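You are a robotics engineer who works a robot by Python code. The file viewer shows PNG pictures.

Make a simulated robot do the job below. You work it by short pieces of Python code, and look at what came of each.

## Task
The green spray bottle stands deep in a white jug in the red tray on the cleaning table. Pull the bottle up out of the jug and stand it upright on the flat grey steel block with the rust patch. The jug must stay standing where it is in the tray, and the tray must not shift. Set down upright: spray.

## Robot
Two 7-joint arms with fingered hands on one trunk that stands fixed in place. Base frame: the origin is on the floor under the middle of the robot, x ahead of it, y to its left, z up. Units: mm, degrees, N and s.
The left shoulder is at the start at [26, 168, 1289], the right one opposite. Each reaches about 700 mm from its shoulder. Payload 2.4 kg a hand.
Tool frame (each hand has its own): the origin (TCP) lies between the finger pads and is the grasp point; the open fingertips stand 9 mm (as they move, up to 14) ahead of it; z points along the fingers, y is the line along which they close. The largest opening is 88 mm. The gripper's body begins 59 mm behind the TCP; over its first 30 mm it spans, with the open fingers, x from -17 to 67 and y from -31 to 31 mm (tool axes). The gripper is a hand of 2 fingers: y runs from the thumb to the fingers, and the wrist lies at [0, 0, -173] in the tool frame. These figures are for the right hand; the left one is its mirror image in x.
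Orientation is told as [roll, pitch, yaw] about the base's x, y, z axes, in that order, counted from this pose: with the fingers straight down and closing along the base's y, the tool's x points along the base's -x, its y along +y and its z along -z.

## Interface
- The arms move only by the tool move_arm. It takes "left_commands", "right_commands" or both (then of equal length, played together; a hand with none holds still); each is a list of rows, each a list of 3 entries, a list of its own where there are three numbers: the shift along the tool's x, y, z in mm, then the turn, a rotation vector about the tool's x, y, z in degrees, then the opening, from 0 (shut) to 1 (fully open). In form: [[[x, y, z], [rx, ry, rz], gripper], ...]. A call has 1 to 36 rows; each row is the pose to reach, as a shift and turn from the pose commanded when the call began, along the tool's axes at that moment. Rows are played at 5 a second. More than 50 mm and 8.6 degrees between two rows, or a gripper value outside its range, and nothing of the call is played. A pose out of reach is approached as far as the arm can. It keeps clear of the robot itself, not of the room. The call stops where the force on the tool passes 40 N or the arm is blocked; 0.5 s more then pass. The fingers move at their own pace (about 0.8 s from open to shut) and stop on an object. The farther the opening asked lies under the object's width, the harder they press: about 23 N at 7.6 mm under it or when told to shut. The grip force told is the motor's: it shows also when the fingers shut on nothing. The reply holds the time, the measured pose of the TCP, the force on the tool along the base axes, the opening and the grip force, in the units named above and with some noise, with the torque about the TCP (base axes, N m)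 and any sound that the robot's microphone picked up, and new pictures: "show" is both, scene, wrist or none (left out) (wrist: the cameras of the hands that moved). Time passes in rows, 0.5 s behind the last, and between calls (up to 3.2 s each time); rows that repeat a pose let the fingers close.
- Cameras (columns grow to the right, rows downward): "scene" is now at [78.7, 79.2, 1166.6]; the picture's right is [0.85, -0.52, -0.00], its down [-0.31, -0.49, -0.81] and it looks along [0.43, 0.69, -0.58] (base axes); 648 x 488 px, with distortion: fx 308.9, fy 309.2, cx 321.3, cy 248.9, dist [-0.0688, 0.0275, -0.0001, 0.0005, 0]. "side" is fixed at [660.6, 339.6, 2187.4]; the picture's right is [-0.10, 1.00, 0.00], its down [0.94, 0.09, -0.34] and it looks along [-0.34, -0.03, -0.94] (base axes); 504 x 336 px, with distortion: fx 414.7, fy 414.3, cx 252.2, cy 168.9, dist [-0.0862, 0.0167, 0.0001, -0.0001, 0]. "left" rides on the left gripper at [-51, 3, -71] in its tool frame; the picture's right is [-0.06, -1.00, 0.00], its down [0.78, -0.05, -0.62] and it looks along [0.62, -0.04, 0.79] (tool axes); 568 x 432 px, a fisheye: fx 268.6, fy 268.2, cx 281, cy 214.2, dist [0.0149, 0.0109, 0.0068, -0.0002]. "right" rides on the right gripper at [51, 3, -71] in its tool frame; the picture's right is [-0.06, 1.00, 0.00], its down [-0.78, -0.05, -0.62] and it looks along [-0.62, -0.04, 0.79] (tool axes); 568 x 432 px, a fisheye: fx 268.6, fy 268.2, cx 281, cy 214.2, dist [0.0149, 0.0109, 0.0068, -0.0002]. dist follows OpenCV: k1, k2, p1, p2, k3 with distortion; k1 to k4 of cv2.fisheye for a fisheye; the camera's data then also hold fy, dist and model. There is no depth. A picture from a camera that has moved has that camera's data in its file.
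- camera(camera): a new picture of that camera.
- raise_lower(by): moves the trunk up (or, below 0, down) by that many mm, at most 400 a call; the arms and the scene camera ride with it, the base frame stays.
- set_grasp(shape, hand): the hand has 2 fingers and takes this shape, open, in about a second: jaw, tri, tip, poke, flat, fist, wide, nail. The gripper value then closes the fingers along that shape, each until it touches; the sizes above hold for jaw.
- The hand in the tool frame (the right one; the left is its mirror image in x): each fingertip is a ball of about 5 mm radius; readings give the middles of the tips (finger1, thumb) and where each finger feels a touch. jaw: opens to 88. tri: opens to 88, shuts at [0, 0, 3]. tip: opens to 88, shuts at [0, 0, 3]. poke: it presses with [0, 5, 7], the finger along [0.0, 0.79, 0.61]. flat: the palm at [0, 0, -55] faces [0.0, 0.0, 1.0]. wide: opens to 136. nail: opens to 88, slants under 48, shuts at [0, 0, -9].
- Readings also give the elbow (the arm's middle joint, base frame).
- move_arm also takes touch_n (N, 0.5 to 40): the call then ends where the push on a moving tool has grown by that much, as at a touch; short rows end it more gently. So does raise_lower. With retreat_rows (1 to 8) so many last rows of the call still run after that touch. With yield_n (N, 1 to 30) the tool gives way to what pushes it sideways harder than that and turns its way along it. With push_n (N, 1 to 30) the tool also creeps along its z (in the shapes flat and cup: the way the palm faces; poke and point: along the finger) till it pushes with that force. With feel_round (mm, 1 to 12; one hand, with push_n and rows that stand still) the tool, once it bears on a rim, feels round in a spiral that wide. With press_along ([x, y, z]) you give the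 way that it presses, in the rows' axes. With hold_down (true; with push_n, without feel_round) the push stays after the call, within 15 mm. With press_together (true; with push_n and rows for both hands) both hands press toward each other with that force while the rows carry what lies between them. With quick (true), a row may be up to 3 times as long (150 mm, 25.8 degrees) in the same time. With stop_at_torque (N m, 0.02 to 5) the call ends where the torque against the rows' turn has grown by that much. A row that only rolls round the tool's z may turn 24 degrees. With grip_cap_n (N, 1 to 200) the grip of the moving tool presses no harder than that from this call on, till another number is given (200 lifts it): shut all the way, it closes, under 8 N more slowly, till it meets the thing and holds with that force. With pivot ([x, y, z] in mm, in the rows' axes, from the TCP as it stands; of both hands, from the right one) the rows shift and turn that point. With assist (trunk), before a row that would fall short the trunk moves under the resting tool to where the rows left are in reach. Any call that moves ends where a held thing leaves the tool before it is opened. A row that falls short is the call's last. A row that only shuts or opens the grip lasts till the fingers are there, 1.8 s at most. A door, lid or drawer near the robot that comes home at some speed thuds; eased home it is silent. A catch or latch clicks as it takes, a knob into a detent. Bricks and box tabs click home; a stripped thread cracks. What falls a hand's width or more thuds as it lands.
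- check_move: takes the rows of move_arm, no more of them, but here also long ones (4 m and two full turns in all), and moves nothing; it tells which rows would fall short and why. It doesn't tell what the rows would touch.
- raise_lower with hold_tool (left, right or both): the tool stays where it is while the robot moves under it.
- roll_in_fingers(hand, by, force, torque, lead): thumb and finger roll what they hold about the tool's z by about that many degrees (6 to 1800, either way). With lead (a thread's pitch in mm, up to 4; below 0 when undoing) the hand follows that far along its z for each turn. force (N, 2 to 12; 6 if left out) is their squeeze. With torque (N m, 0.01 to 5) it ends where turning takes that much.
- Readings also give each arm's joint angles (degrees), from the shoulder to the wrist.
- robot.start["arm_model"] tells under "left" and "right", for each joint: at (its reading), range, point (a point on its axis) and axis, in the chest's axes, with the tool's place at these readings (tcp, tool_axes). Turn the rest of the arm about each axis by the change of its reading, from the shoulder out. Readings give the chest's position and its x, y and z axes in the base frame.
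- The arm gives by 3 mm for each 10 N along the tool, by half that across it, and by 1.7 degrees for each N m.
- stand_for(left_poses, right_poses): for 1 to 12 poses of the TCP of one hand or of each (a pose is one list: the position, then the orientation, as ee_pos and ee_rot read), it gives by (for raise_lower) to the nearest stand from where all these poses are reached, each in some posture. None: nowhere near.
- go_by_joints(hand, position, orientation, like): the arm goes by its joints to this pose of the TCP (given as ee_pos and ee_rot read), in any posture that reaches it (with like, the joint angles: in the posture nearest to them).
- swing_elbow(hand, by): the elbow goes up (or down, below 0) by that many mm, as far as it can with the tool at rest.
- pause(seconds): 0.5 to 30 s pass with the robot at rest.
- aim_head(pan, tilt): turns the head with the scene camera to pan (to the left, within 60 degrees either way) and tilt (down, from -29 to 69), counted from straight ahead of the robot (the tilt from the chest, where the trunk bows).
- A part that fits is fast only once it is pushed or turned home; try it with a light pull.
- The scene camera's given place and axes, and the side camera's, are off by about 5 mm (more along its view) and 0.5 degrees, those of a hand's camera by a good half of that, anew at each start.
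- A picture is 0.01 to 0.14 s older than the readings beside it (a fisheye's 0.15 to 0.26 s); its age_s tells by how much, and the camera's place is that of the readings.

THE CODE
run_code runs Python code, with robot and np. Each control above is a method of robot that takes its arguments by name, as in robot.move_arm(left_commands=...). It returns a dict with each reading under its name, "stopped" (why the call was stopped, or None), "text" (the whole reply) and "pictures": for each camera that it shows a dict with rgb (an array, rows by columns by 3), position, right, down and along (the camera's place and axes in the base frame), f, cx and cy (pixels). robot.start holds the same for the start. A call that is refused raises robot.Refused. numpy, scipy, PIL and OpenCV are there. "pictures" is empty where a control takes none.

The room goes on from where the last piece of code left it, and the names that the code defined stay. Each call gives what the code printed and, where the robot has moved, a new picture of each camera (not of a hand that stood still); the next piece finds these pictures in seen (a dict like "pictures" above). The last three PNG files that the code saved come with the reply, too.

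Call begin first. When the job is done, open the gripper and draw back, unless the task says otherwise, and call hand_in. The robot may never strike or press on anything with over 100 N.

Request:
begin()

```text
The code runs in /workdir/runs/start0.
t: 0.0
left_ee_pos: [293.4, 376.7, 1205.7]
left_ee_rot: [0.0, 0.1, 0.0]
left_wrist_force: [0.4, 1.1, 0.1]
left_moment: [-0.03, 0.02, -0.01]
left_finger_gap: 87.8
left_gripper_force: 0.2
left_shape: jaw
left_fingertips: [[0.3, 49.4, 2.6], [0.4, -50.0, 3.1]]
left_joint angles: [37.7, 83.1, -12.1, 109.0, 92.5, -114.8, 112.4]
left_elbow: [73.2, 434.6, 1272.1]
right_ee_pos: [357.3, 13.6, 1196.6]
right_ee_rot: [-0.1, 0.1, -0.1]
right_wrist_force: [0.0, 0.7, 0.4]
right_moment: [0.0, 0.01, 0.0]
right_finger_gap: 88.0
right_gripper_force: 0.0
right_shape: jaw
right_fingertips: [[-0.4, 48.7, 3.5], [-0.3, -49.1, 3.1]]
right_joint angles: [83.9, 13.9, -63.5, 98.3, 85.6, -115.3, -8.4]
right_elbow: [291.7, -210.2, 1263.5]
trunk travel left (down, up): [-518.0, 332.0]
chest position: [9.4, 1.8, 1289.4]
chest axes: [[0.9996, 0.0001, -0.0283], [-0.0002, 1.0, -0.0016], [0.0283, 0.0016, 0.9996]]
head pan, tilt: [58.3, 35.3]
at 0 s; pictures: scene, right, left, side
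```

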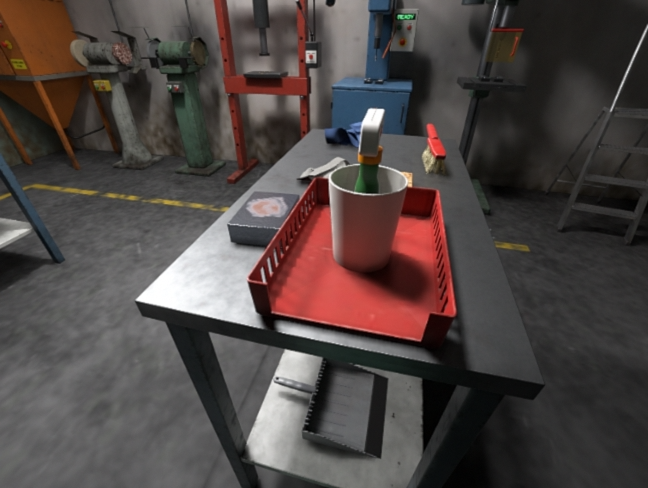

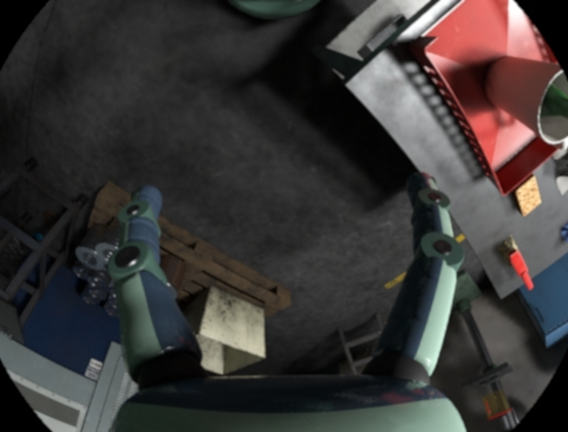

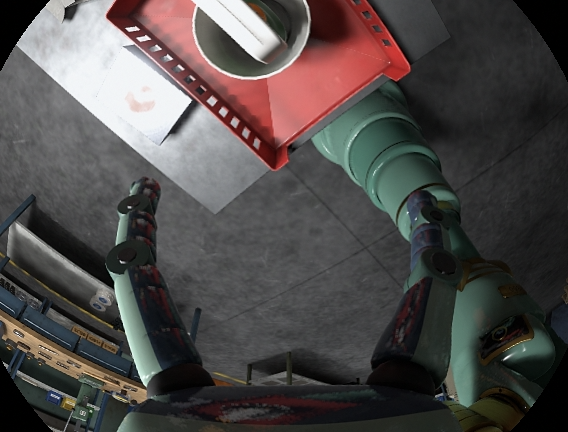

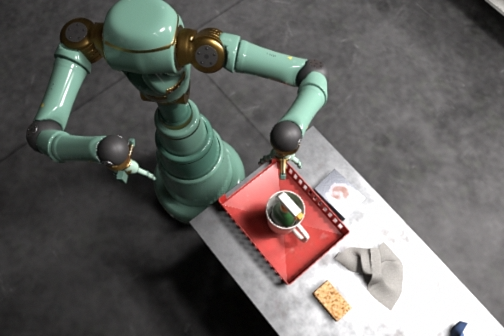

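```python
import numpy as np, cv2
from PIL import Image
from scipy.spatial.transform import Rotation as Rot
S=robot.start
print(S.keys())
for k,p in S['pictures'].items():
    print(k,{a:(b if a!='rgb' else b.shape) for a,b in p.items()})
print(S['arm_model'])
def crop(p,box,sc,name,grid=20):
    x0,y0,x1,y1=box
    im=p['rgb'][y0:y1,x0:x1]
    im=cv2.resize(im,None,fx=sc,fy=sc,interpolation=cv2.INTER_CUBIC)
    im=np.ascontiguousarray(im)
    if grid:
        for x in range((x0//grid+1)*grid,x1,grid):
            X=int((x-x0+0.5)*sc); cv2.line(im,(X,0),(X,8),(255,255,0),1); cv2.putText(im,str(x),(X-12,20),0,0.4,(255,255,0),1)
        for y in range((y0//grid+1)*grid,y1,grid):
            Y=int((y-y0+0.5)*sc); cv2.line(im,(0,Y),(8,Y),(255,255,0),1); cv2.putText(im,str(y),(10,Y+4),0,0.4,(255,255,0),1)
    Image.fromarray(im).save(name)
P0=S['pictures']
crop(P0['scene'],(210,90,470,350),4,'a.png')
crop(P0['side'],(200,130,400,320),5,'b.png')
crop(P0['left'],(80,0,430,200),3,'c.png')
```

```text
dict_keys(['stopped', 'text', 't', 'left_ee_pos', 'left_ee_rot', 'left_wrist_force', 'left_moment', 'left_finger_gap', 'left_gripper_force', 'left_shape', 'left_fingertips', 'left_joint angles', 'left_elbow', 'right_ee_pos', 'right_ee_rot', 'right_wrist_force', 'right_moment', 'right_finger_gap', 'right_gripper_force', 'right_shape', 'right_fingertips', 'right_joint angles', 'right_elbow', 'trunk travel left (down, up)', 'chest position', 'chest axes', 'head pan, tilt', 'pictures', 'arm_model'])
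scene {'position': array([  78.7,   79.2, 1166.6]), 'right': array([ 0.8512, -0.5248, -0.0016]), 'down': array([-0.3053, -0.4928, -0.8148]), 'along': array([ 0.4268,  0.6941, -0.5797]), 'f': 308.9, 'cx': 321.3, 'cy': 248.9, 'fy': 309.2, 'dist': array([-0.0688,  0.0275, -0.0001,  0.0005,  0.    ]), 'model': 'radial', 'age_s': 0.085, 'rgb': (488, 648, 3)}
right {'position': array([ 307.3,   16.8, 1266.6]), 'right': array([ 0.0617,  0.9981, -0.0012]), 'down': array([ 0.784 , -0.0478,  0.6189]), 'along': array([ 0.6177, -0.0393, -0.7855]), 'f': 268.6, 'cx': 281.0, 'cy': 214.2, 'fy': 268.2, 'dist': array([ 0.0149,  0.0109,  0.0068, -0.0002]), 'model': 'fisheye', 'age_s': 0.215, 'rgb': (432, 568, 3)}
left {'position': array([ 345.1,  379.6, 1276.2]), 'right': array([ 6.070e-02, -9.982e-01,  8.000e-04]), 'down': array([-0.7831, -0.0471,  0.6202]), 'along': array([-0.619 , -0.0384, -0.7845]), 'f': 268.6, 'cx': 281.0, 'cy': 214.2, 'fy': 268.2, 'dist': array([ 0.0149,  0.0109,  0.0068, -0.0002]), 'model': 'fisheye', 'age_s': 0.238, 'rgb': (432, 568, 3)}
side {'position': array([ 660.6,  339.6, 2187.4]), 'right': array([-0.095 ,  0.9955,  0.    ]), 'down': array([ 0.9364,  0.0894, -0.3393]), 'along': array([-0.3378, -0.0322, -0.9407]), 'f': 414.7, 'cx': 252.2, 'cy': 168.9, 'fy': 414.3, 'dist': array([-0.0862,  0.0167,  0.0001, -0.0001,  0.    ]), 'model': 'radial', 'age_s': 0.065, 'rgb': (336, 504, 3)}
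{'left': {'at': [37.7, 83.08, -12.09, 108.99, 92.54, -114.75, 112.44], 'range': [[-66.0, 170.0], [-23.0, 147.0], [-147.0, 147.0], [2.0, 144.0], [-164.0, 164.0], [-115.0, 115.0], [-172.0, 172.0]], 'point': [[16.3, 101.6, 0.5], [16.2, 165.7, 0.6], [22.2, 246.3, -7.0], [60.9, 433.5, -12.7], [136.9, 431.3, 24.1], [277.2, 372.3, 99.3], [278.9, 372.4, 44.3]], 'axis': [[0.0, -1.0, -0.0016], [0.7895, -0.001, 0.6138], [-0.0739, -0.9929, 0.0935], [0.4305, -0.1164, -0.895], [-0.8266, 0.3475, -0.4428], [-0.3813, -0.9243, -0.0136], [-0.0299, -0.0024, 0.9996]], 'slides': [False, False, False, False, False, False, False], 'tcp': [282.4, 372.7, -73.7], 'tool_axes': [[-0.9996, -0.0001, -0.0299], [-0.0002, 1.0, 0.0024], [0.0299, 0.0024, -0.9996]]}, 'right': {'at': [83.88, 13.91, -63.54, 98.29, 85.62, -115.28, -8.39], 'range': [[-66.0, 170.0], [-23.0, 147.0], [-147.0, 147.0], [2.0, 144.0], [-164.0, 164.0], [-115.0, 115.0], [-172.0, 172.0]], 'point': [[16.3, -105.8, 0.2], [16.3, -169.9, 0.0], [94.6, -189.4, -8.1], [284.5, -211.0, -15.7], [321.2, -142.7, 17.8], [341.3, 9.0, 91.2], [343.0, 9.1, 36.2]], 'axis': [[0.0, -1.0, -0.0016], [-0.1037, 0.0016, -0.9946], [0.9654, -0.2402, -0.1011], [-0.0137, -0.434, 0.9008], [0.1184, 0.8939, 0.4324], [0.9889, -0.1453, 0.0298], [0.0303, 0.0017, -0.9995]], 'slides': [False, False, False, False, False, False, False], 'tcp': [346.5, 9.3, -81.8], 'tool_axes': [[-0.9995, -0.0006, -0.0303], [-0.0006, 1.0, 0.0017], [0.0303, 0.0017, -0.9995]]}}
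at 0 s; pictures: a.png, b.png, c.png
```

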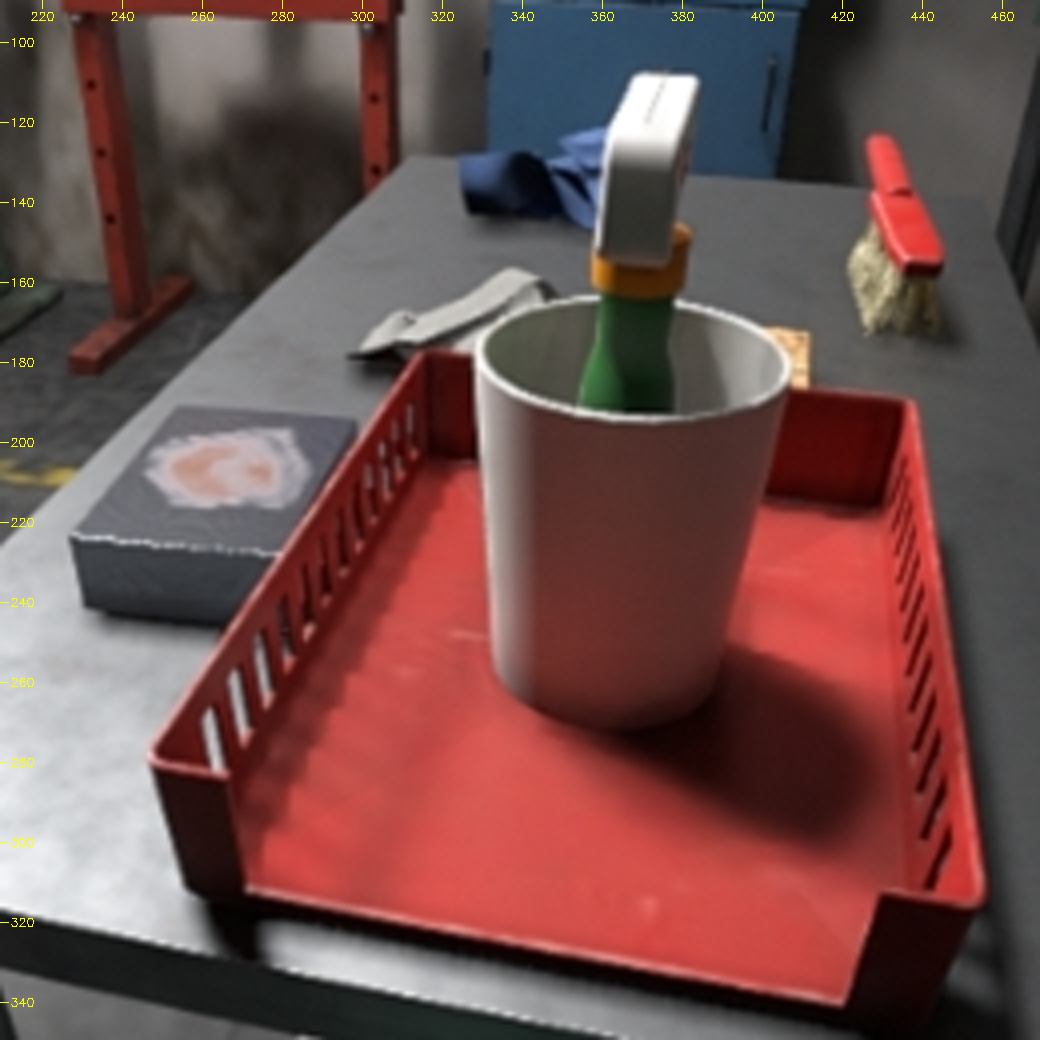

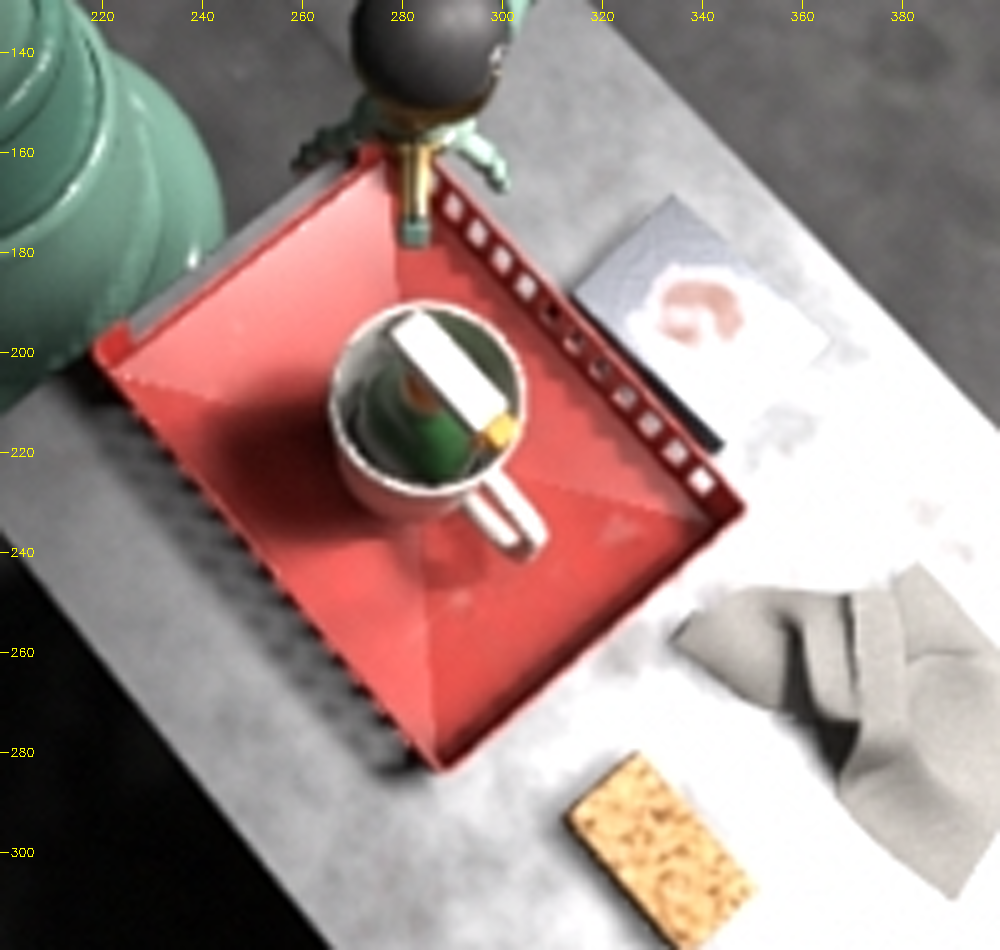

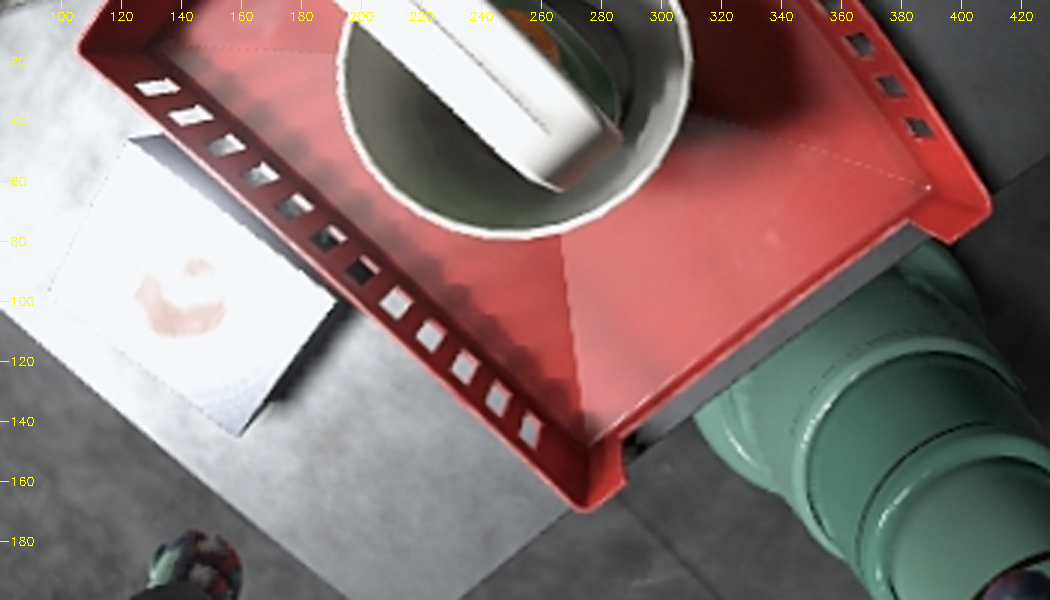

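```python
def K(p): return np.array([[p['f'],0,p['cx']],[0,p['fy'],p['cy']],[0,0,1.]])
def RM(p): return np.stack([p['right'],p['down'],p['along']],1)
def ray(p,uv):
    pts=np.array(uv,float).reshape(1,1,2)
    if p['model']=='fisheye':
        x=(uv[0]-p['cx'])/p['f']; y=(uv[1]-p['cy'])/p['fy']; td=np.hypot(x,y); t=td; k=p['dist']
        for i in range(20): t=td/(1+k[0]*t**2+k[1]*t**4+k[2]*t**6+k[3]*t**8)
        d=np.array([np.sin(t)*x/td,np.sin(t)*y/td,np.cos(t)])
    else:
        u=cv2.undistortPoints(pts,K(p),np.array(p['dist'])).ravel(); d=np.array([u[0],u[1],1])
    d=RM(p)@d
    return np.array(p['position'],float),d/np.linalg.norm(d)
def proj(p,X):
    X=np.atleast_2d(np.array(X,float)); c=(X-p['position'])@RM(p)
    if p['model']=='fisheye':
        r=np.hypot(c[:,0],c[:,1]); t=np.arctan2(r,c[:,2]); k=p['dist']
        td=t*(1+k[0]*t**2+k[1]*t**4+k[2]*t**6+k[3]*t**8)
        return np.stack([p['cx']+p['f']*td*c[:,0]/r,p['cy']+p['fy']*td*c[:,1]/r],1)
    return cv2.projectPoints(c,np.zeros(3),np.zeros(3),K(p),np.array(p['dist']))[0].reshape(-1,2)
def tri(*obs):
    A=np.zeros((3,3));b=np.zeros(3);rs=[]
    for p,uv in obs:
        o,d=ray(p,uv);M=np.eye(3)-np.outer(d,d);A+=M;b+=M@o;rs.append((o,M))
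    X=np.linalg.solve(A,b)
    return X.round(1),[round(float(np.linalg.norm(M@(X-o))),1) for o,M in rs]
def onz(p,uv,z):
    o,d=ray(p,uv); return (o+d*(z-o[2])/d[2]).round(1)
def cp(box,sc,x,y): return (box[0]+x/sc-0.5, box[1]+y/sc-0.5)
a=lambda x,y:(P0['scene'],cp((210,90),4,x,y))
b=lambda x,y:(P0['side'],cp((200,130),5,x,y))
c=lambda x,y:(P0['left'],cp((80,0),3,x,y))
print('block near-left',tri(a(72,537),b(673,194),c(240,436)))
print('block far-left',tri(a(177,407),b(832,343),c(48,290)))
print('block far-right',tri(a(358,419),b(722,443),c(128,139)))
print('block near-right',tri(b(572,293),c(337,299)))
print('tray near-left',tri(a(151,758),c(583,511)))
print('tray near-right',tri(a(982,905),b(92,350),c(992,208)))
print('tray far-left',tri(a(420,352),b(745,510),c(78,48)))
print('tray far-right',tri(a(915,400),b(443,771)))
print('table corner',tri((P0['scene'],(136,301)),(P0['side'],(314,126)),(P0['left'],(215,213))))
print('head back',tri(a(645,150),b(405,322),c(565,150)))
print('head front',tri(a(668,76),b(492,414)))
```

```text
block near-left (array([175.5, 564.3, 894.2]), [7.9, 7.0, 1.8])
block far-left (array([266.6, 671.4, 891.4]), [7.5, 5.9, 1.9])
block far-right (array([339.4, 602.3, 894.5]), [7.3, 4.3, 4.6])
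block near-right (array([250.7, 499.6, 909.2]), [2.4, 2.4])
tray near-left (array([149.6, 376.3, 915.9]), [3.4, 3.4])
tray near-right (array([320.5, 198.5, 914.7]), [1.9, 3.5, 3.6])
tray far-left (array([385.4, 613.2, 916.1]), [5.2, 3.5, 3.2])
tray far-right (array([559.1, 433.4, 916.1]), [4.7, 4.7])
table corner (array([  5.4, 494.9, 850.7]), [8.1, 7.6, 1.2])
head back (array([ 332. ,  385.6, 1072.5]), [6.1, 5.3, 2.4])
head front (array([ 381.7,  434.3, 1081. ]), [5.7, 5.7])
at 0 s; pictures: none, as the robot has not moved
```

```python
R0=np.diag([-1.,1,-1])
def Rm(rpy): return Rot.from_euler('xyz',rpy,degrees=True).as_matrix()@R0
last=S
def show(r,h='left'):
    global last
    last=r
    print('stopped',r['stopped'],'|',{k.replace(h+'_',''):np.round(r[k],2).tolist() for k in r if k.startswith(h+'_') and k not in(h+'_shape',) and not isinstance(r[k],(str,dict))})
def rows_to(pos,rpy,g,h='left',step=25,rstep=6,n=None):
    p=np.array(last[h+'_ee_pos']);R=Rm(last[h+'_ee_rot'])
    d=R.T@(np.array(pos,float)-p); rv=Rot.from_matrix(R.T@Rm(rpy)).as_rotvec(degrees=True)
    if n is None: n=int(max(1,np.ceil(np.linalg.norm(d)/step),np.ceil(np.linalg.norm(rv)/rstep)))
    return [[(d*i/n).tolist(),(rv*i/n).tolist(),g] for i in range(1,n+1)]
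def go(pos,rpy,g,h='left',step=25,rstep=6,n=None,hold=1,**kw):
    rows=rows_to(pos,rpy,g,h,step,rstep,n); rows+= [rows[-1]]*hold
    r=robot.move_arm(**{h+'_commands':rows},**kw); show(r,h); return r
print(robot.stand_for(left_poses=[[350,405,1055,0,0,45],[350,405,1250,0,0,45],[258,585,1250,0,0,45],[258,585,1090,0,0,45]])['text'])
r=robot.raise_lower(by=130); show(r); print(r['text'])
```

```text
by: 0.0
stopped None | {'ee_pos': [294.2, 377.0, 1334.9], 'ee_rot': [-0.1, 0.2, 0.0], 'wrist_force': [0.3, 0.4, -0.1], 'moment': [-0.02, -0.04, 0.02], 'finger_gap': 87.8, 'gripper_force': 0.1, 'fingertips': [[0.3, 49.4, 2.6], [0.4, -50.0, 3.1]], 'joint angles': [40.6, 82.1, -16.2, 107.9, 91.7, -114.9, 112.1], 'elbow': [71.1, 433.4, 1404.4]}
t: 2.2
left_ee_pos: [294.2, 377.0, 1334.9]
left_ee_rot: [-0.1, 0.2, 0.0]
left_wrist_force: [0.3, 0.4, -0.1]
left_moment: [-0.02, -0.04, 0.02]
left_finger_gap: 87.8
left_gripper_force: 0.1
left_shape: jaw
left_fingertips: [[0.3, 49.4, 2.6], [0.4, -50.0, 3.1]]
left_joint angles: [40.6, 82.1, -16.2, 107.9, 91.7, -114.9, 112.1]
left_elbow: [71.1, 433.4, 1404.4]
right_ee_pos: [358.1, 13.1, 1324.4]
right_ee_rot: [-0.2, 0.1, -0.1]
right_wrist_force: [-0.7, -1.1, 1.0]
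right_moment: [0.0, 0.0, -0.01]
right_finger_gap: 88.0
right_gripper_force: 0.0
right_shape: jaw
right_fingertips: [[-0.4, 48.7, 3.5], [0.1, -49.6, 3.9]]
right_joint angles: [82.4, 13.7, -63.5, 97.0, 84.7, -115.3, -9.7]
right_elbow: [289.7, -206.7, 1393.4]
trunk travel left (down, up): [-648.0, 202.0]
chest position: [4.8, 1.4, 1420.5]
chest axes: [[1.0, 0.0, -0.0088], [0.0, 1.0, -0.0017], [0.0088, 0.0017, 1.0]]
head pan, tilt: [58.3, 35.3]
at 2 s; pictures: scene, right, left, side
```

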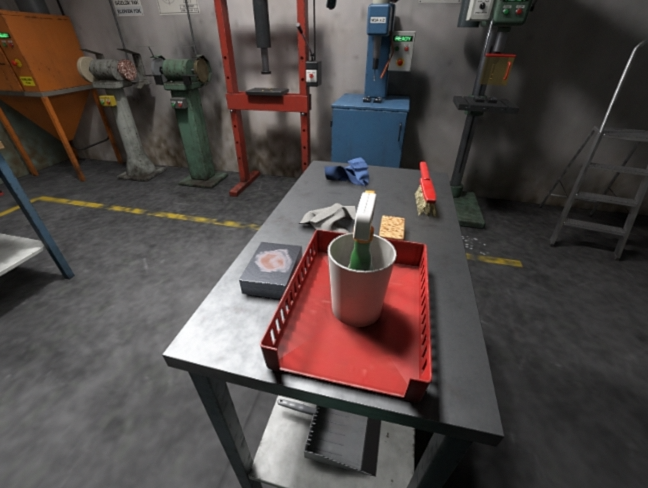

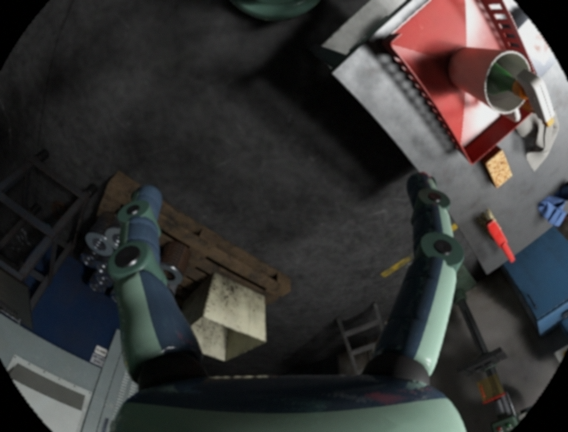

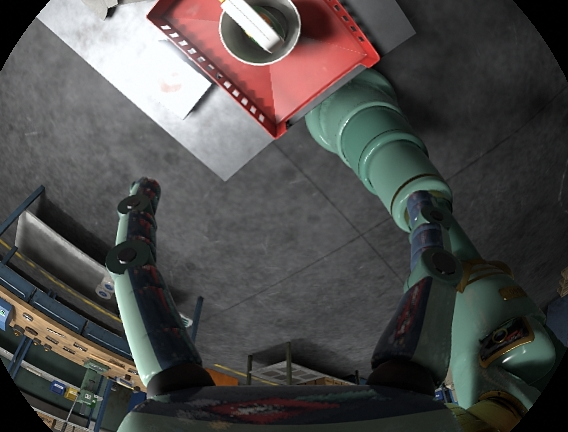

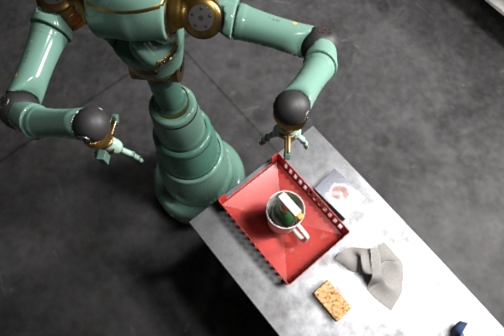

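```python
P1=dict(seen)
for pos,rpy in [([420,470,1200],[0,0,45]),([350,405,1055],[0,0,45]),([350,405,1260],[0,0,45]),([258,585,1260],[0,0,45]),([258,585,1090],[0,0,45])]:
    print(pos,robot.check_move(left_commands=rows_to(pos,rpy,1))['text'])
r=go([420,470,1200],[0,0,45],1,hold=2)
```

```text
[420, 470, 1200] every row is in reach
left fingertips at the last pose, as now bent (base frame): [[383.0, 503.0, 1199.0], [453.0, 433.0, 1199.0]]
[350, 405, 1055] every row is in reach
left fingertips at the last pose, as now bent (base frame): [[314.0, 439.0, 1053.0], [384.0, 369.0, 1054.0]]
[350, 405, 1260] every row is in reach
left fingertips at the last pose, as now bent (base frame): [[313.0, 438.0, 1258.0], [383.0, 368.0, 1259.0]]
[258, 585, 1260] every row is in reach
left fingertips at the last pose, as now bent (base frame): [[221.0, 618.0, 1258.0], [291.0, 548.0, 1259.0]]
[258, 585, 1090] every row is in reach
left fingertips at the last pose, as now bent (base frame): [[222.0, 619.0, 1088.0], [292.0, 549.0, 1089.0]]
stopped None | {'ee_pos': [418.1, 468.4, 1200.8], 'ee_rot': [0.0, -0.1, 44.9], 'wrist_force': [-0.2, 0.8, 0.1], 'mean force': [0.04, 0.3, 0.04], 'moment': [-0.02, 0.0, -0.03], 'finger_gap': 87.8, 'gripper_force': 0.1, 'fingertips': [[0.3, 49.4, 2.6], [0.4, -50.0, 3.1]], 'joint angles': [60.3, 54.7, -37.6, 50.1, 59.5, -98.3, 120.0], 'elbow': [181.3, 380.4, 1351.1]}
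at 5 s; pictures: scene, left, side
```

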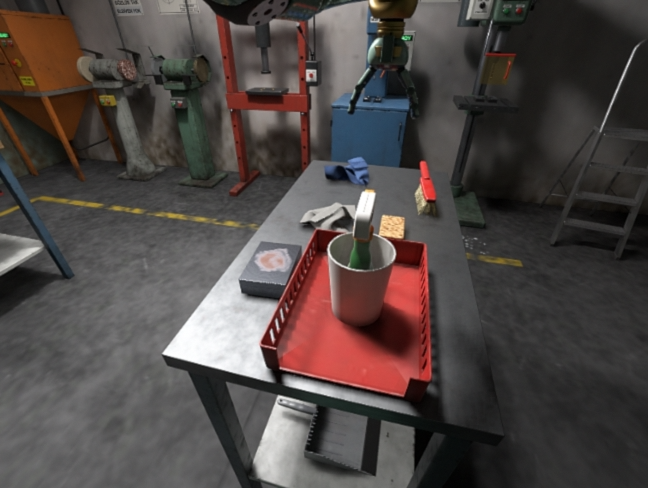

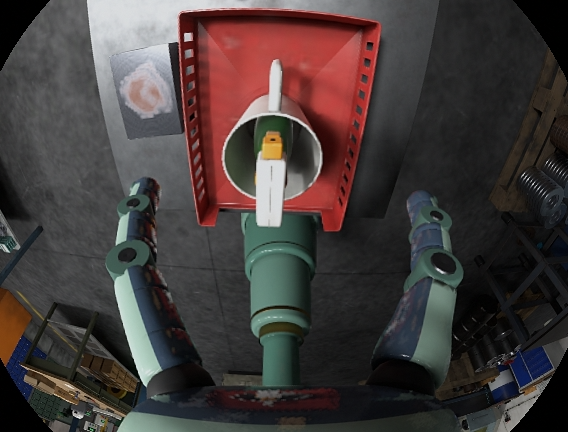

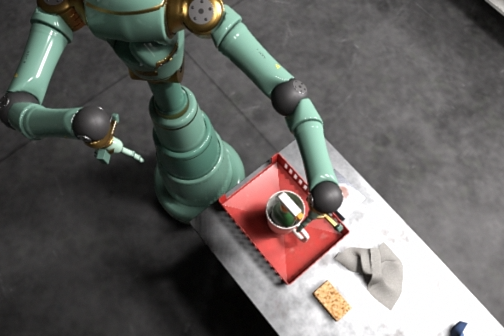

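```python
P2=dict(seen)
crop(P2['left'],(90,0,400,250),4,'a.png')
print(robot.check_move(left_commands=rows_to([450,320,1130],[0,0,-45],1))['text'])
r=go([445,340,1190],[0,0,-45],1,hold=0)
r=go([450,320,1120],[0,0,-45],1,hold=3)
```

```text
every row is in reach
left fingertips at the last pose, as now bent (base frame): [[485.0, 355.0, 1128.0], [415.0, 285.0, 1128.0]]
stopped None | {'ee_pos': [445.9, 340.1, 1192.5], 'ee_rot': [0.1, 0.2, -44.8], 'wrist_force': [0.0, -0.6, 0.9], 'moment': [0.01, -0.01, 0.0], 'finger_gap': 87.8, 'gripper_force': 0.0, 'fingertips': [[0.3, 49.4, 2.6], [0.4, -50.0, 3.1]], 'joint angles': [58.7, 50.1, -46.9, 70.9, 65.1, -99.2, 56.4], 'elbow': [190.3, 364.0, 1336.5]}
stopped None | {'ee_pos': [448.6, 320.5, 1118.4], 'ee_rot': [0.0, 0.1, -45.3], 'wrist_force': [-1.0, 0.0, -0.3], 'mean force': [-0.06, -0.02, 0.04], 'moment': [0.02, -0.02, -0.04], 'finger_gap': 87.8, 'gripper_force': 0.1, 'fingertips': [[0.3, 49.4, 2.6], [0.4, -50.0, 3.1]], 'joint angles': [52.4, 44.7, -48.7, 65.3, 61.3, -89.6, 55.8], 'elbow': [199.1, 345.2, 1308.2]}
at 11 s; pictures: scene, left, side, a.png
```

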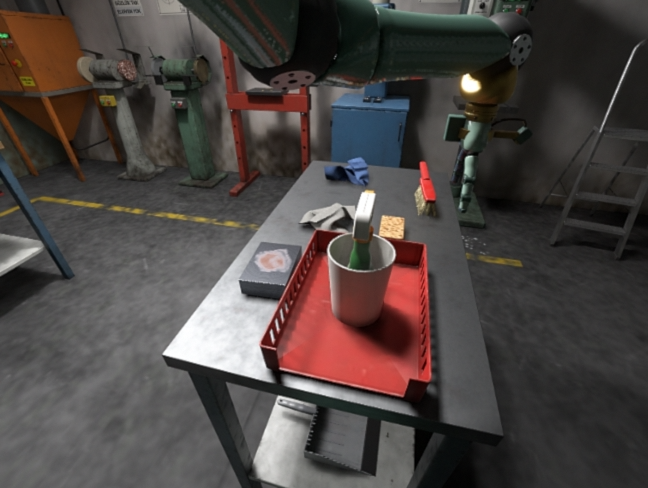

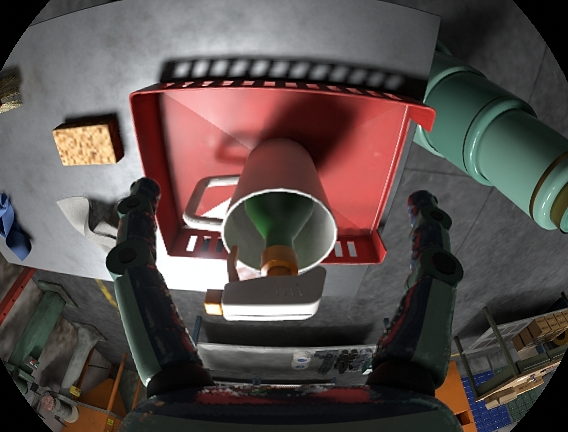

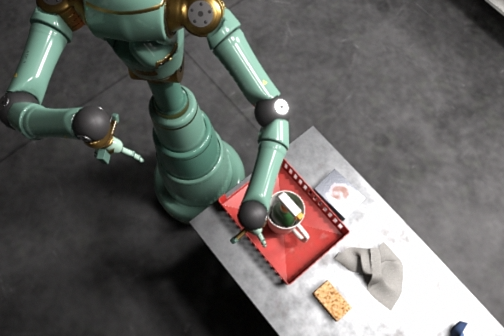

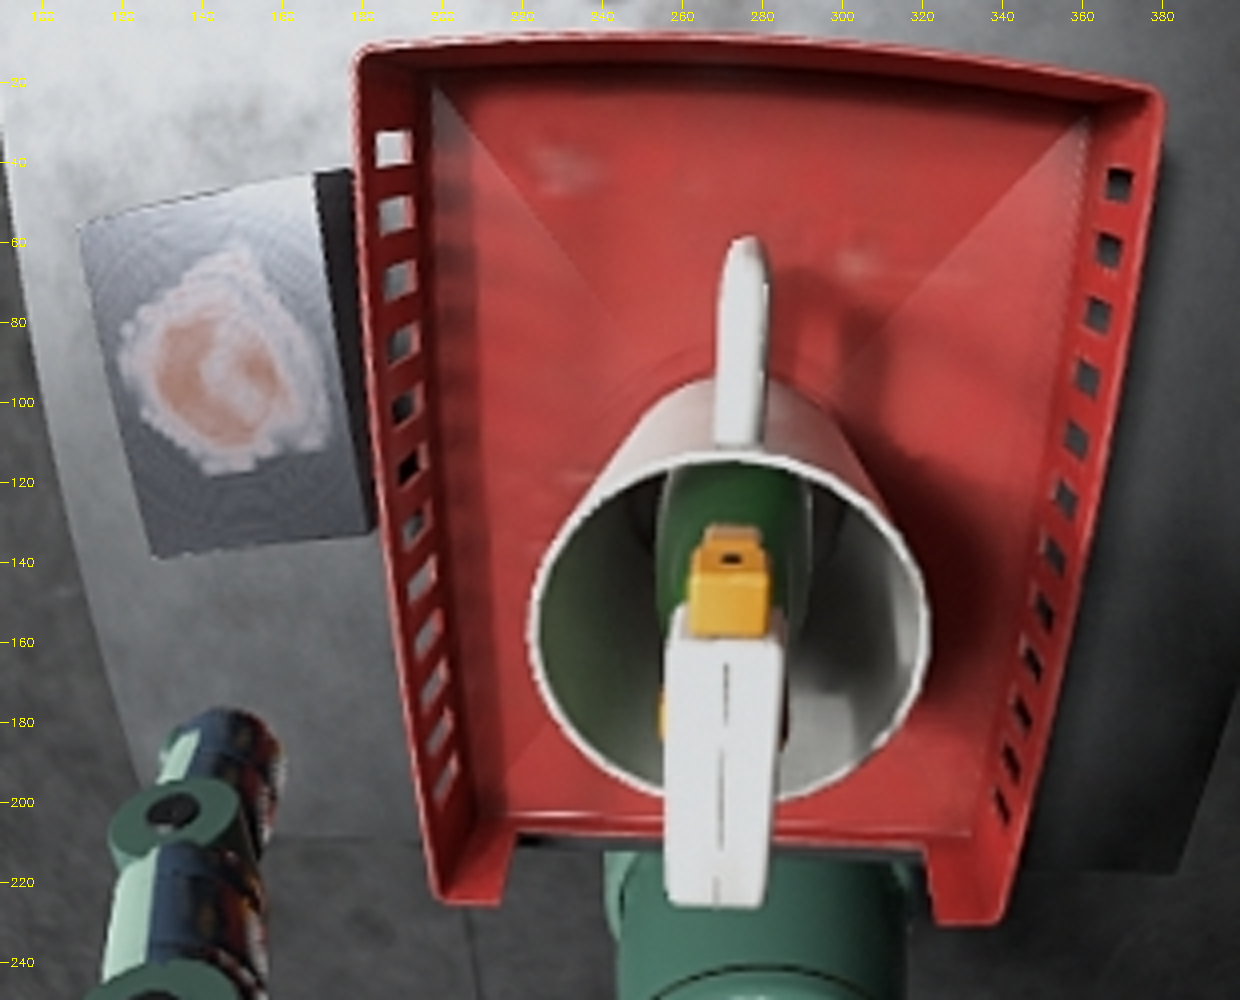

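```python
P3=dict(seen)
crop(P3['left'],(170,170,360,335),6,'a.png',10)
crop(P2['left'],(210,100,335,240),7,'b.png',10)
crop(P1['left'],(110,0,330,130),5,'c.png',10)
```

```text
at 11 s; pictures: a.png, b.png, c.png
```

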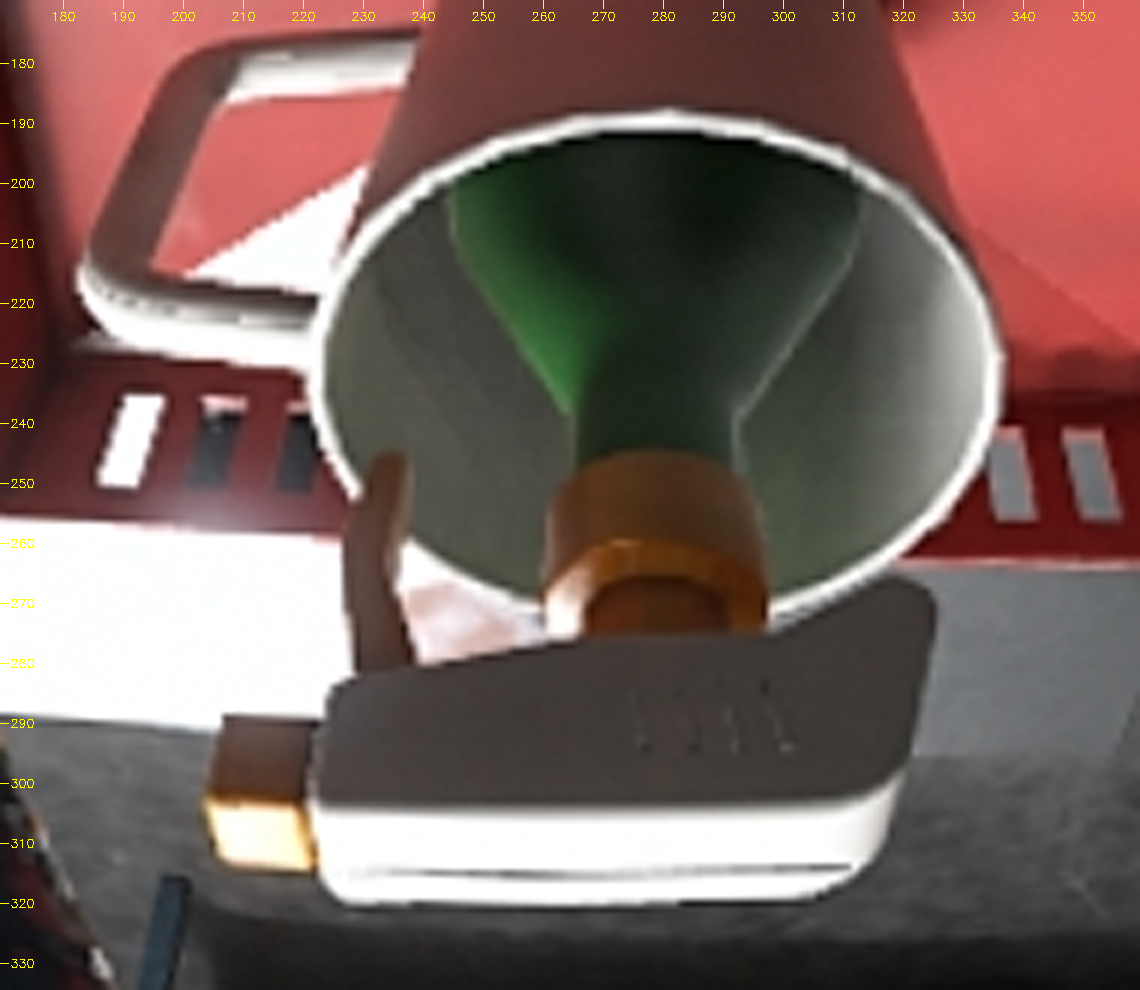

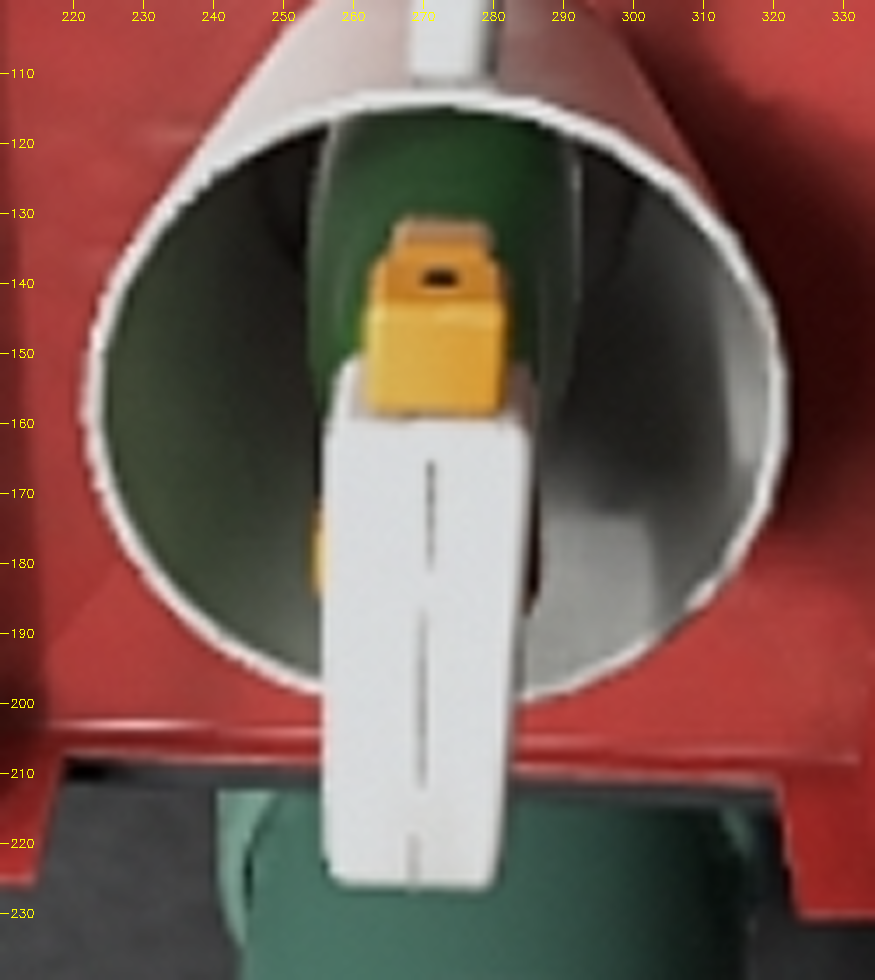

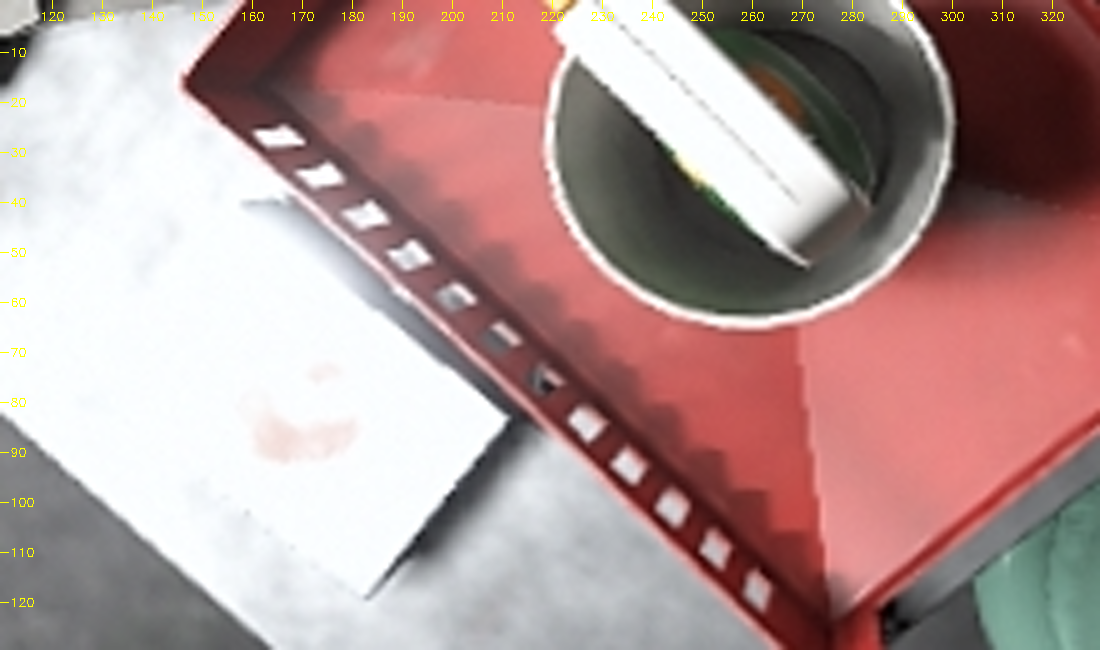

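```python
v3=lambda x,y:(P3['left'],cp((170,170),6,x,y))
v2=lambda x,y:(P2['left'],cp((210,100),7,x,y))
v2w=lambda x,y:(P2['left'],cp((90,0),4,x,y))
v1=lambda x,y:(P1['left'],cp((110,0),5,x,y))
print('nozzle top front right',tri(v3(205,800),v2(505,305)))
print('nozzle top front left',tri(v3(222,866),v2(368,302)))
print('head front seam',tri(v3(322,872),v2(431,422)))
print('head back seam',tri(v3(865,864),v2(413,865),v1(803,206)))
print('trigger tip',tri(v3(390,455),v2(440,220)))
print('block NL',tri(v2w(153,558),v1(367,599),c(240,436)))
print('block NR',tri(v2w(366,533),v1(510,417),c(337,299)))
print('block FR',tri(v2w(313,174),v1(240,203),c(128,139)))
print('block FL',tri(v2w(79,229),c(48,290)))
from scipy.optimize import least_squares
rim=[v3(*q) for q in [(670,120),(500,148),(350,245),(314,370),(345,480),(460,572),(850,590),(960,495),(995,365),(945,235),(830,152)]]+[v2(*q) for q in [(440,97),(250,145),(120,280),(92,410),(140,570),(270,675),(600,680),(740,550),(780,400),(735,235),(590,120)]]+[v1(*q) for q in [(548,140),(600,260),(750,323),(900,255),(951,130)]]
def f(x): return [np.hypot(*(onz(p,uv,x[2])[:2]-x[:2]))-x[3] for p,uv in rim]
def f(x):
    out=[]
    for p,uv in rim:
        o,d=ray(p,uv);X=o+d*(x[2]-o[2])/d[2];out.append(np.hypot(*(X[:2]-x[:2]))-x[3])
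    return out
s=least_squares(f,[350,400,1000,55]);print('rim',s.x.round(1),np.round(s.fun,1))
JUG=s.x
```

```text
nozzle top front right (array([ 400.3,  444.9, 1080.3]), [0.8, 0.8])
nozzle top front left (array([ 389.7,  455.4, 1081.3]), [0.8, 0.8])
head front seam (array([ 384.8,  440.5, 1084.3]), [1.8, 1.8])
head back seam (array([ 335.3,  391.1, 1078.9]), [2.3, 2.6, 0.5])
trigger tip (array([ 383.7,  439.2, 1009.6]), [0.3, 0.3])
block NL (array([173. , 568.3, 891.1]), [0.4, 0.4, 0.8])
block NR (array([247.6, 504.8, 890.7]), [0.4, 0.5, 0.8])
block FR (array([338.1, 609.2, 890.6]), [0.5, 1.0, 0.9])
block FL (array([267. , 668.6, 897.9]), [0.0, 0.0])
rim [354.3 409.4 996.1  56.9] [-0.3 -0.6  0.8 -0.5 -0.1 -2.1  1.5  0.2 -0.9 -0.   0.2 -0.3 -0.6 -0.6
 -0.6  0.6  0.2  0.6 -0.3 -0.1  1.6  1.4  0.6  0.6  0.7 -0.8 -1.2]
at 11 s; pictures: none, as the robot has not moved
```

```python
u=np.array([1,1,0])/2**.5; w=np.array([-1,1,0])/2**.5; C=np.array([354.3,409.4,0])
def onplane(ob,n,off):
    o,d=ray(*ob); t=(off-(o-C)@n)/(d@n); X=o+t*d; return np.round([(X-C)@u,(X-C)@w,X[2]],1)
ez=np.array([0,0,1.])
for nm,q in [('front L',(326,425)),('front R',(530,428)),('back L',(325,860)),('back R',(500,865)),('seamF',(431,465)),('seamB',(413,840))]:
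    print(nm,onplane(v2(*q),ez,1083))
for nm,q in [('side top front',(318,808)),('side top mid',(650,805)),('side top back',(890,785)),('side bot front',(335,685)),('side bot mid',(650,633)),('side bot back',(900,577)),('grip ribs',(645,748)),('grip ribs',(785,745))]:
    print(nm,onplane(v3(*q),w,-10))
for nm,q in [('collar L',(546,600)),('collar R',(768,600)),('neck L',(575,430)),('neck R',(735,430)),('body L',(450,210)),('body R',(860,215))]:
    print(nm,onplane(v3(*q),w,1))
for nm,q in [('collar L',(312,555)),('collar R',(541,570))]: print(nm,onplane(v2(*q),ez,1040))
for nm,q in [('body L',(307,300)),('body R',(582,230))]: print(nm,onplane(v2(*q),ez,945))
print('tray floor corner', tri(v2w(432,85),v1(275,90),c(148,46)))
print('table corner',tri((P1['left'],(226,180.5)),(P0['left'],(215,213)),v2w(160,836)))
```

```text
front L [  43.8   11.4 1083. ]
front R [  44.7  -11.4 1083. ]
back L [ -19.5   11.1 1083. ]
back R [ -19.   -11.8 1083. ]
seamF [ 3.940e+01 -5.000e-01  1.083e+03]
seamB [-1.550e+01 -3.000e-01  1.083e+03]
side top front [  41.7  -10.  1082.2]
side top mid [ 7.000e-01 -1.000e+01  1.079e+03]
side top back [ -29.8  -10.  1075.3]
side bot front [  42.2  -10.  1062.8]
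side bot mid [ 9.0000e-01 -1.0000e+01  1.0512e+03]
side bot back [ -34.6  -10.  1039.7]
grip ribs [   1.4  -10.  1070.3]
grip ribs [ -16.6  -10.  1069.2]
collar L [1.570e+01 1.000e+00 1.037e+03]
collar R [-1.6900e+01  1.0000e+00  1.0354e+03]
neck L [1.3000e+01 1.0000e+00 1.0008e+03]
neck R [-13.1   1.  999.2]
body L [ 39.6   1.  942.4]
body R [-39.5   1.  937.8]
collar L [   1.2   16.2 1040. ]
collar R [ 4.00e-01 -1.66e+01  1.04e+03]
body L [4.00e-01 2.51e+01 9.45e+02]
body R [ 17.1 -25.  945. ]
tray floor corner (array([383.7, 603.6, 868.7]), [2.0, 3.7, 2.9])
table corner (array([ 10.5, 490.4, 860.4]), [1.5, 1.8, 0.6])
at 11 s; pictures: none, as the robot has not moved
```

```python
r=go([445,325,1170],[0,0,-45],1,hold=0)
r=go([354.3,409.4,1170],[0,0,45],1,hold=1)
r=go([354.3,409.4,1115],[0,0,45],0.7,step=15,hold=3)
```

```text
stopped None | {'ee_pos': [446.9, 325.4, 1170.9], 'ee_rot': [-0.1, -0.4, -44.6], 'wrist_force': [1.0, -1.0, -1.4], 'moment': [-0.01, -0.02, 0.01], 'finger_gap': 87.8, 'gripper_force': 0.1, 'fingertips': [[0.3, 49.4, 2.6], [0.4, -50.0, 3.1]], 'joint angles': [55.7, 48.2, -46.2, 71.6, 63.6, -96.9, 58.1], 'elbow': [191.4, 359.5, 1325.0]}
stopped None | {'ee_pos': [353.2, 408.2, 1169.3], 'ee_rot': [0.0, -0.1, 44.6], 'wrist_force': [-0.6, -0.2, -0.4], 'moment': [0.0, -0.02, -0.01], 'finger_gap': 87.8, 'gripper_force': 0.1, 'fingertips': [[0.3, 49.4, 2.6], [0.4, -50.0, 3.1]], 'joint angles': [31.8, 69.6, -29.9, 88.0, 72.4, -92.3, 142.8], 'elbow': [100.4, 415.6, 1341.6]}
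stopped None | {'ee_pos': [353.1, 410.7, 1114.5], 'ee_rot': [-0.1, -0.1, 45.1], 'wrist_force': [-0.4, 0.5, -0.2], 'mean force': [-0.26, 0.05, -0.05], 'moment': [0.02, 0.03, 0.0], 'finger_gap': 60.9, 'gripper_force': 0.0, 'fingertips': [[-0.1, 36.2, 3.3], [-0.2, -35.7, 3.5]], 'joint angles': [29.3, 66.5, -34.3, 82.6, 70.0, -84.2, 141.1], 'elbow': [101.7, 409.9, 1326.7]}
at 17 s; pictures: scene, left, side
```

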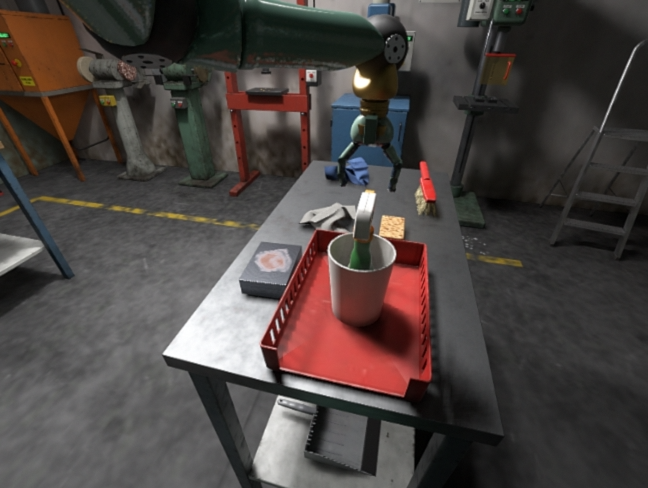

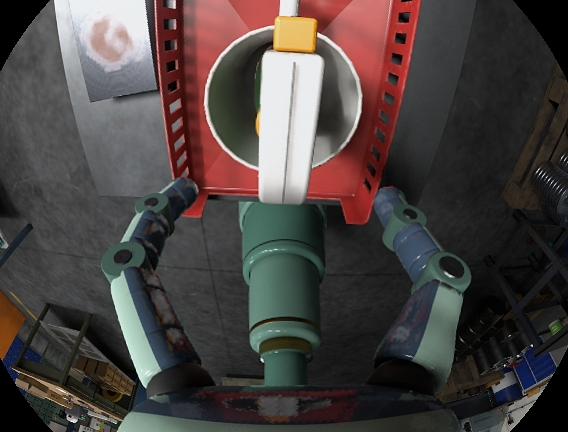

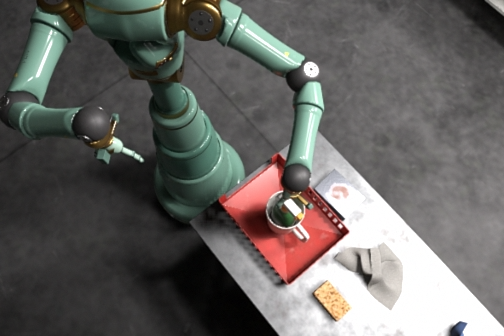

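```python
P4=dict(seen)
for q in [(295,62),(284.5,198)]: print(onplane((P4['left'],q),ez,1082))
r=go([354.5,409.6,1063],[0,0,45],0.7,step=8,hold=2,touch_n=5)
```

```text
[  43.    0. 1082.]
[-1.900e+01 -4.000e-01  1.082e+03]
stopped None | {'ee_pos': [355.8, 409.9, 1063.9], 'ee_rot': [0.4, 0.2, 45.0], 'wrist_force': [-0.2, 0.5, -0.7], 'mean force': [0.17, -0.21, 0.18], 'moment': [-0.01, 0.03, -0.03], 'finger_gap': 60.7, 'gripper_force': 0.1, 'fingertips': [[-0.1, 36.2, 3.3], [-0.2, -35.7, 3.5]], 'joint angles': [28.0, 60.3, -36.5, 74.6, 65.7, -78.9, 138.2], 'elbow': [109.1, 392.2, 1298.5]}
at 20 s; pictures: scene, left, side
```

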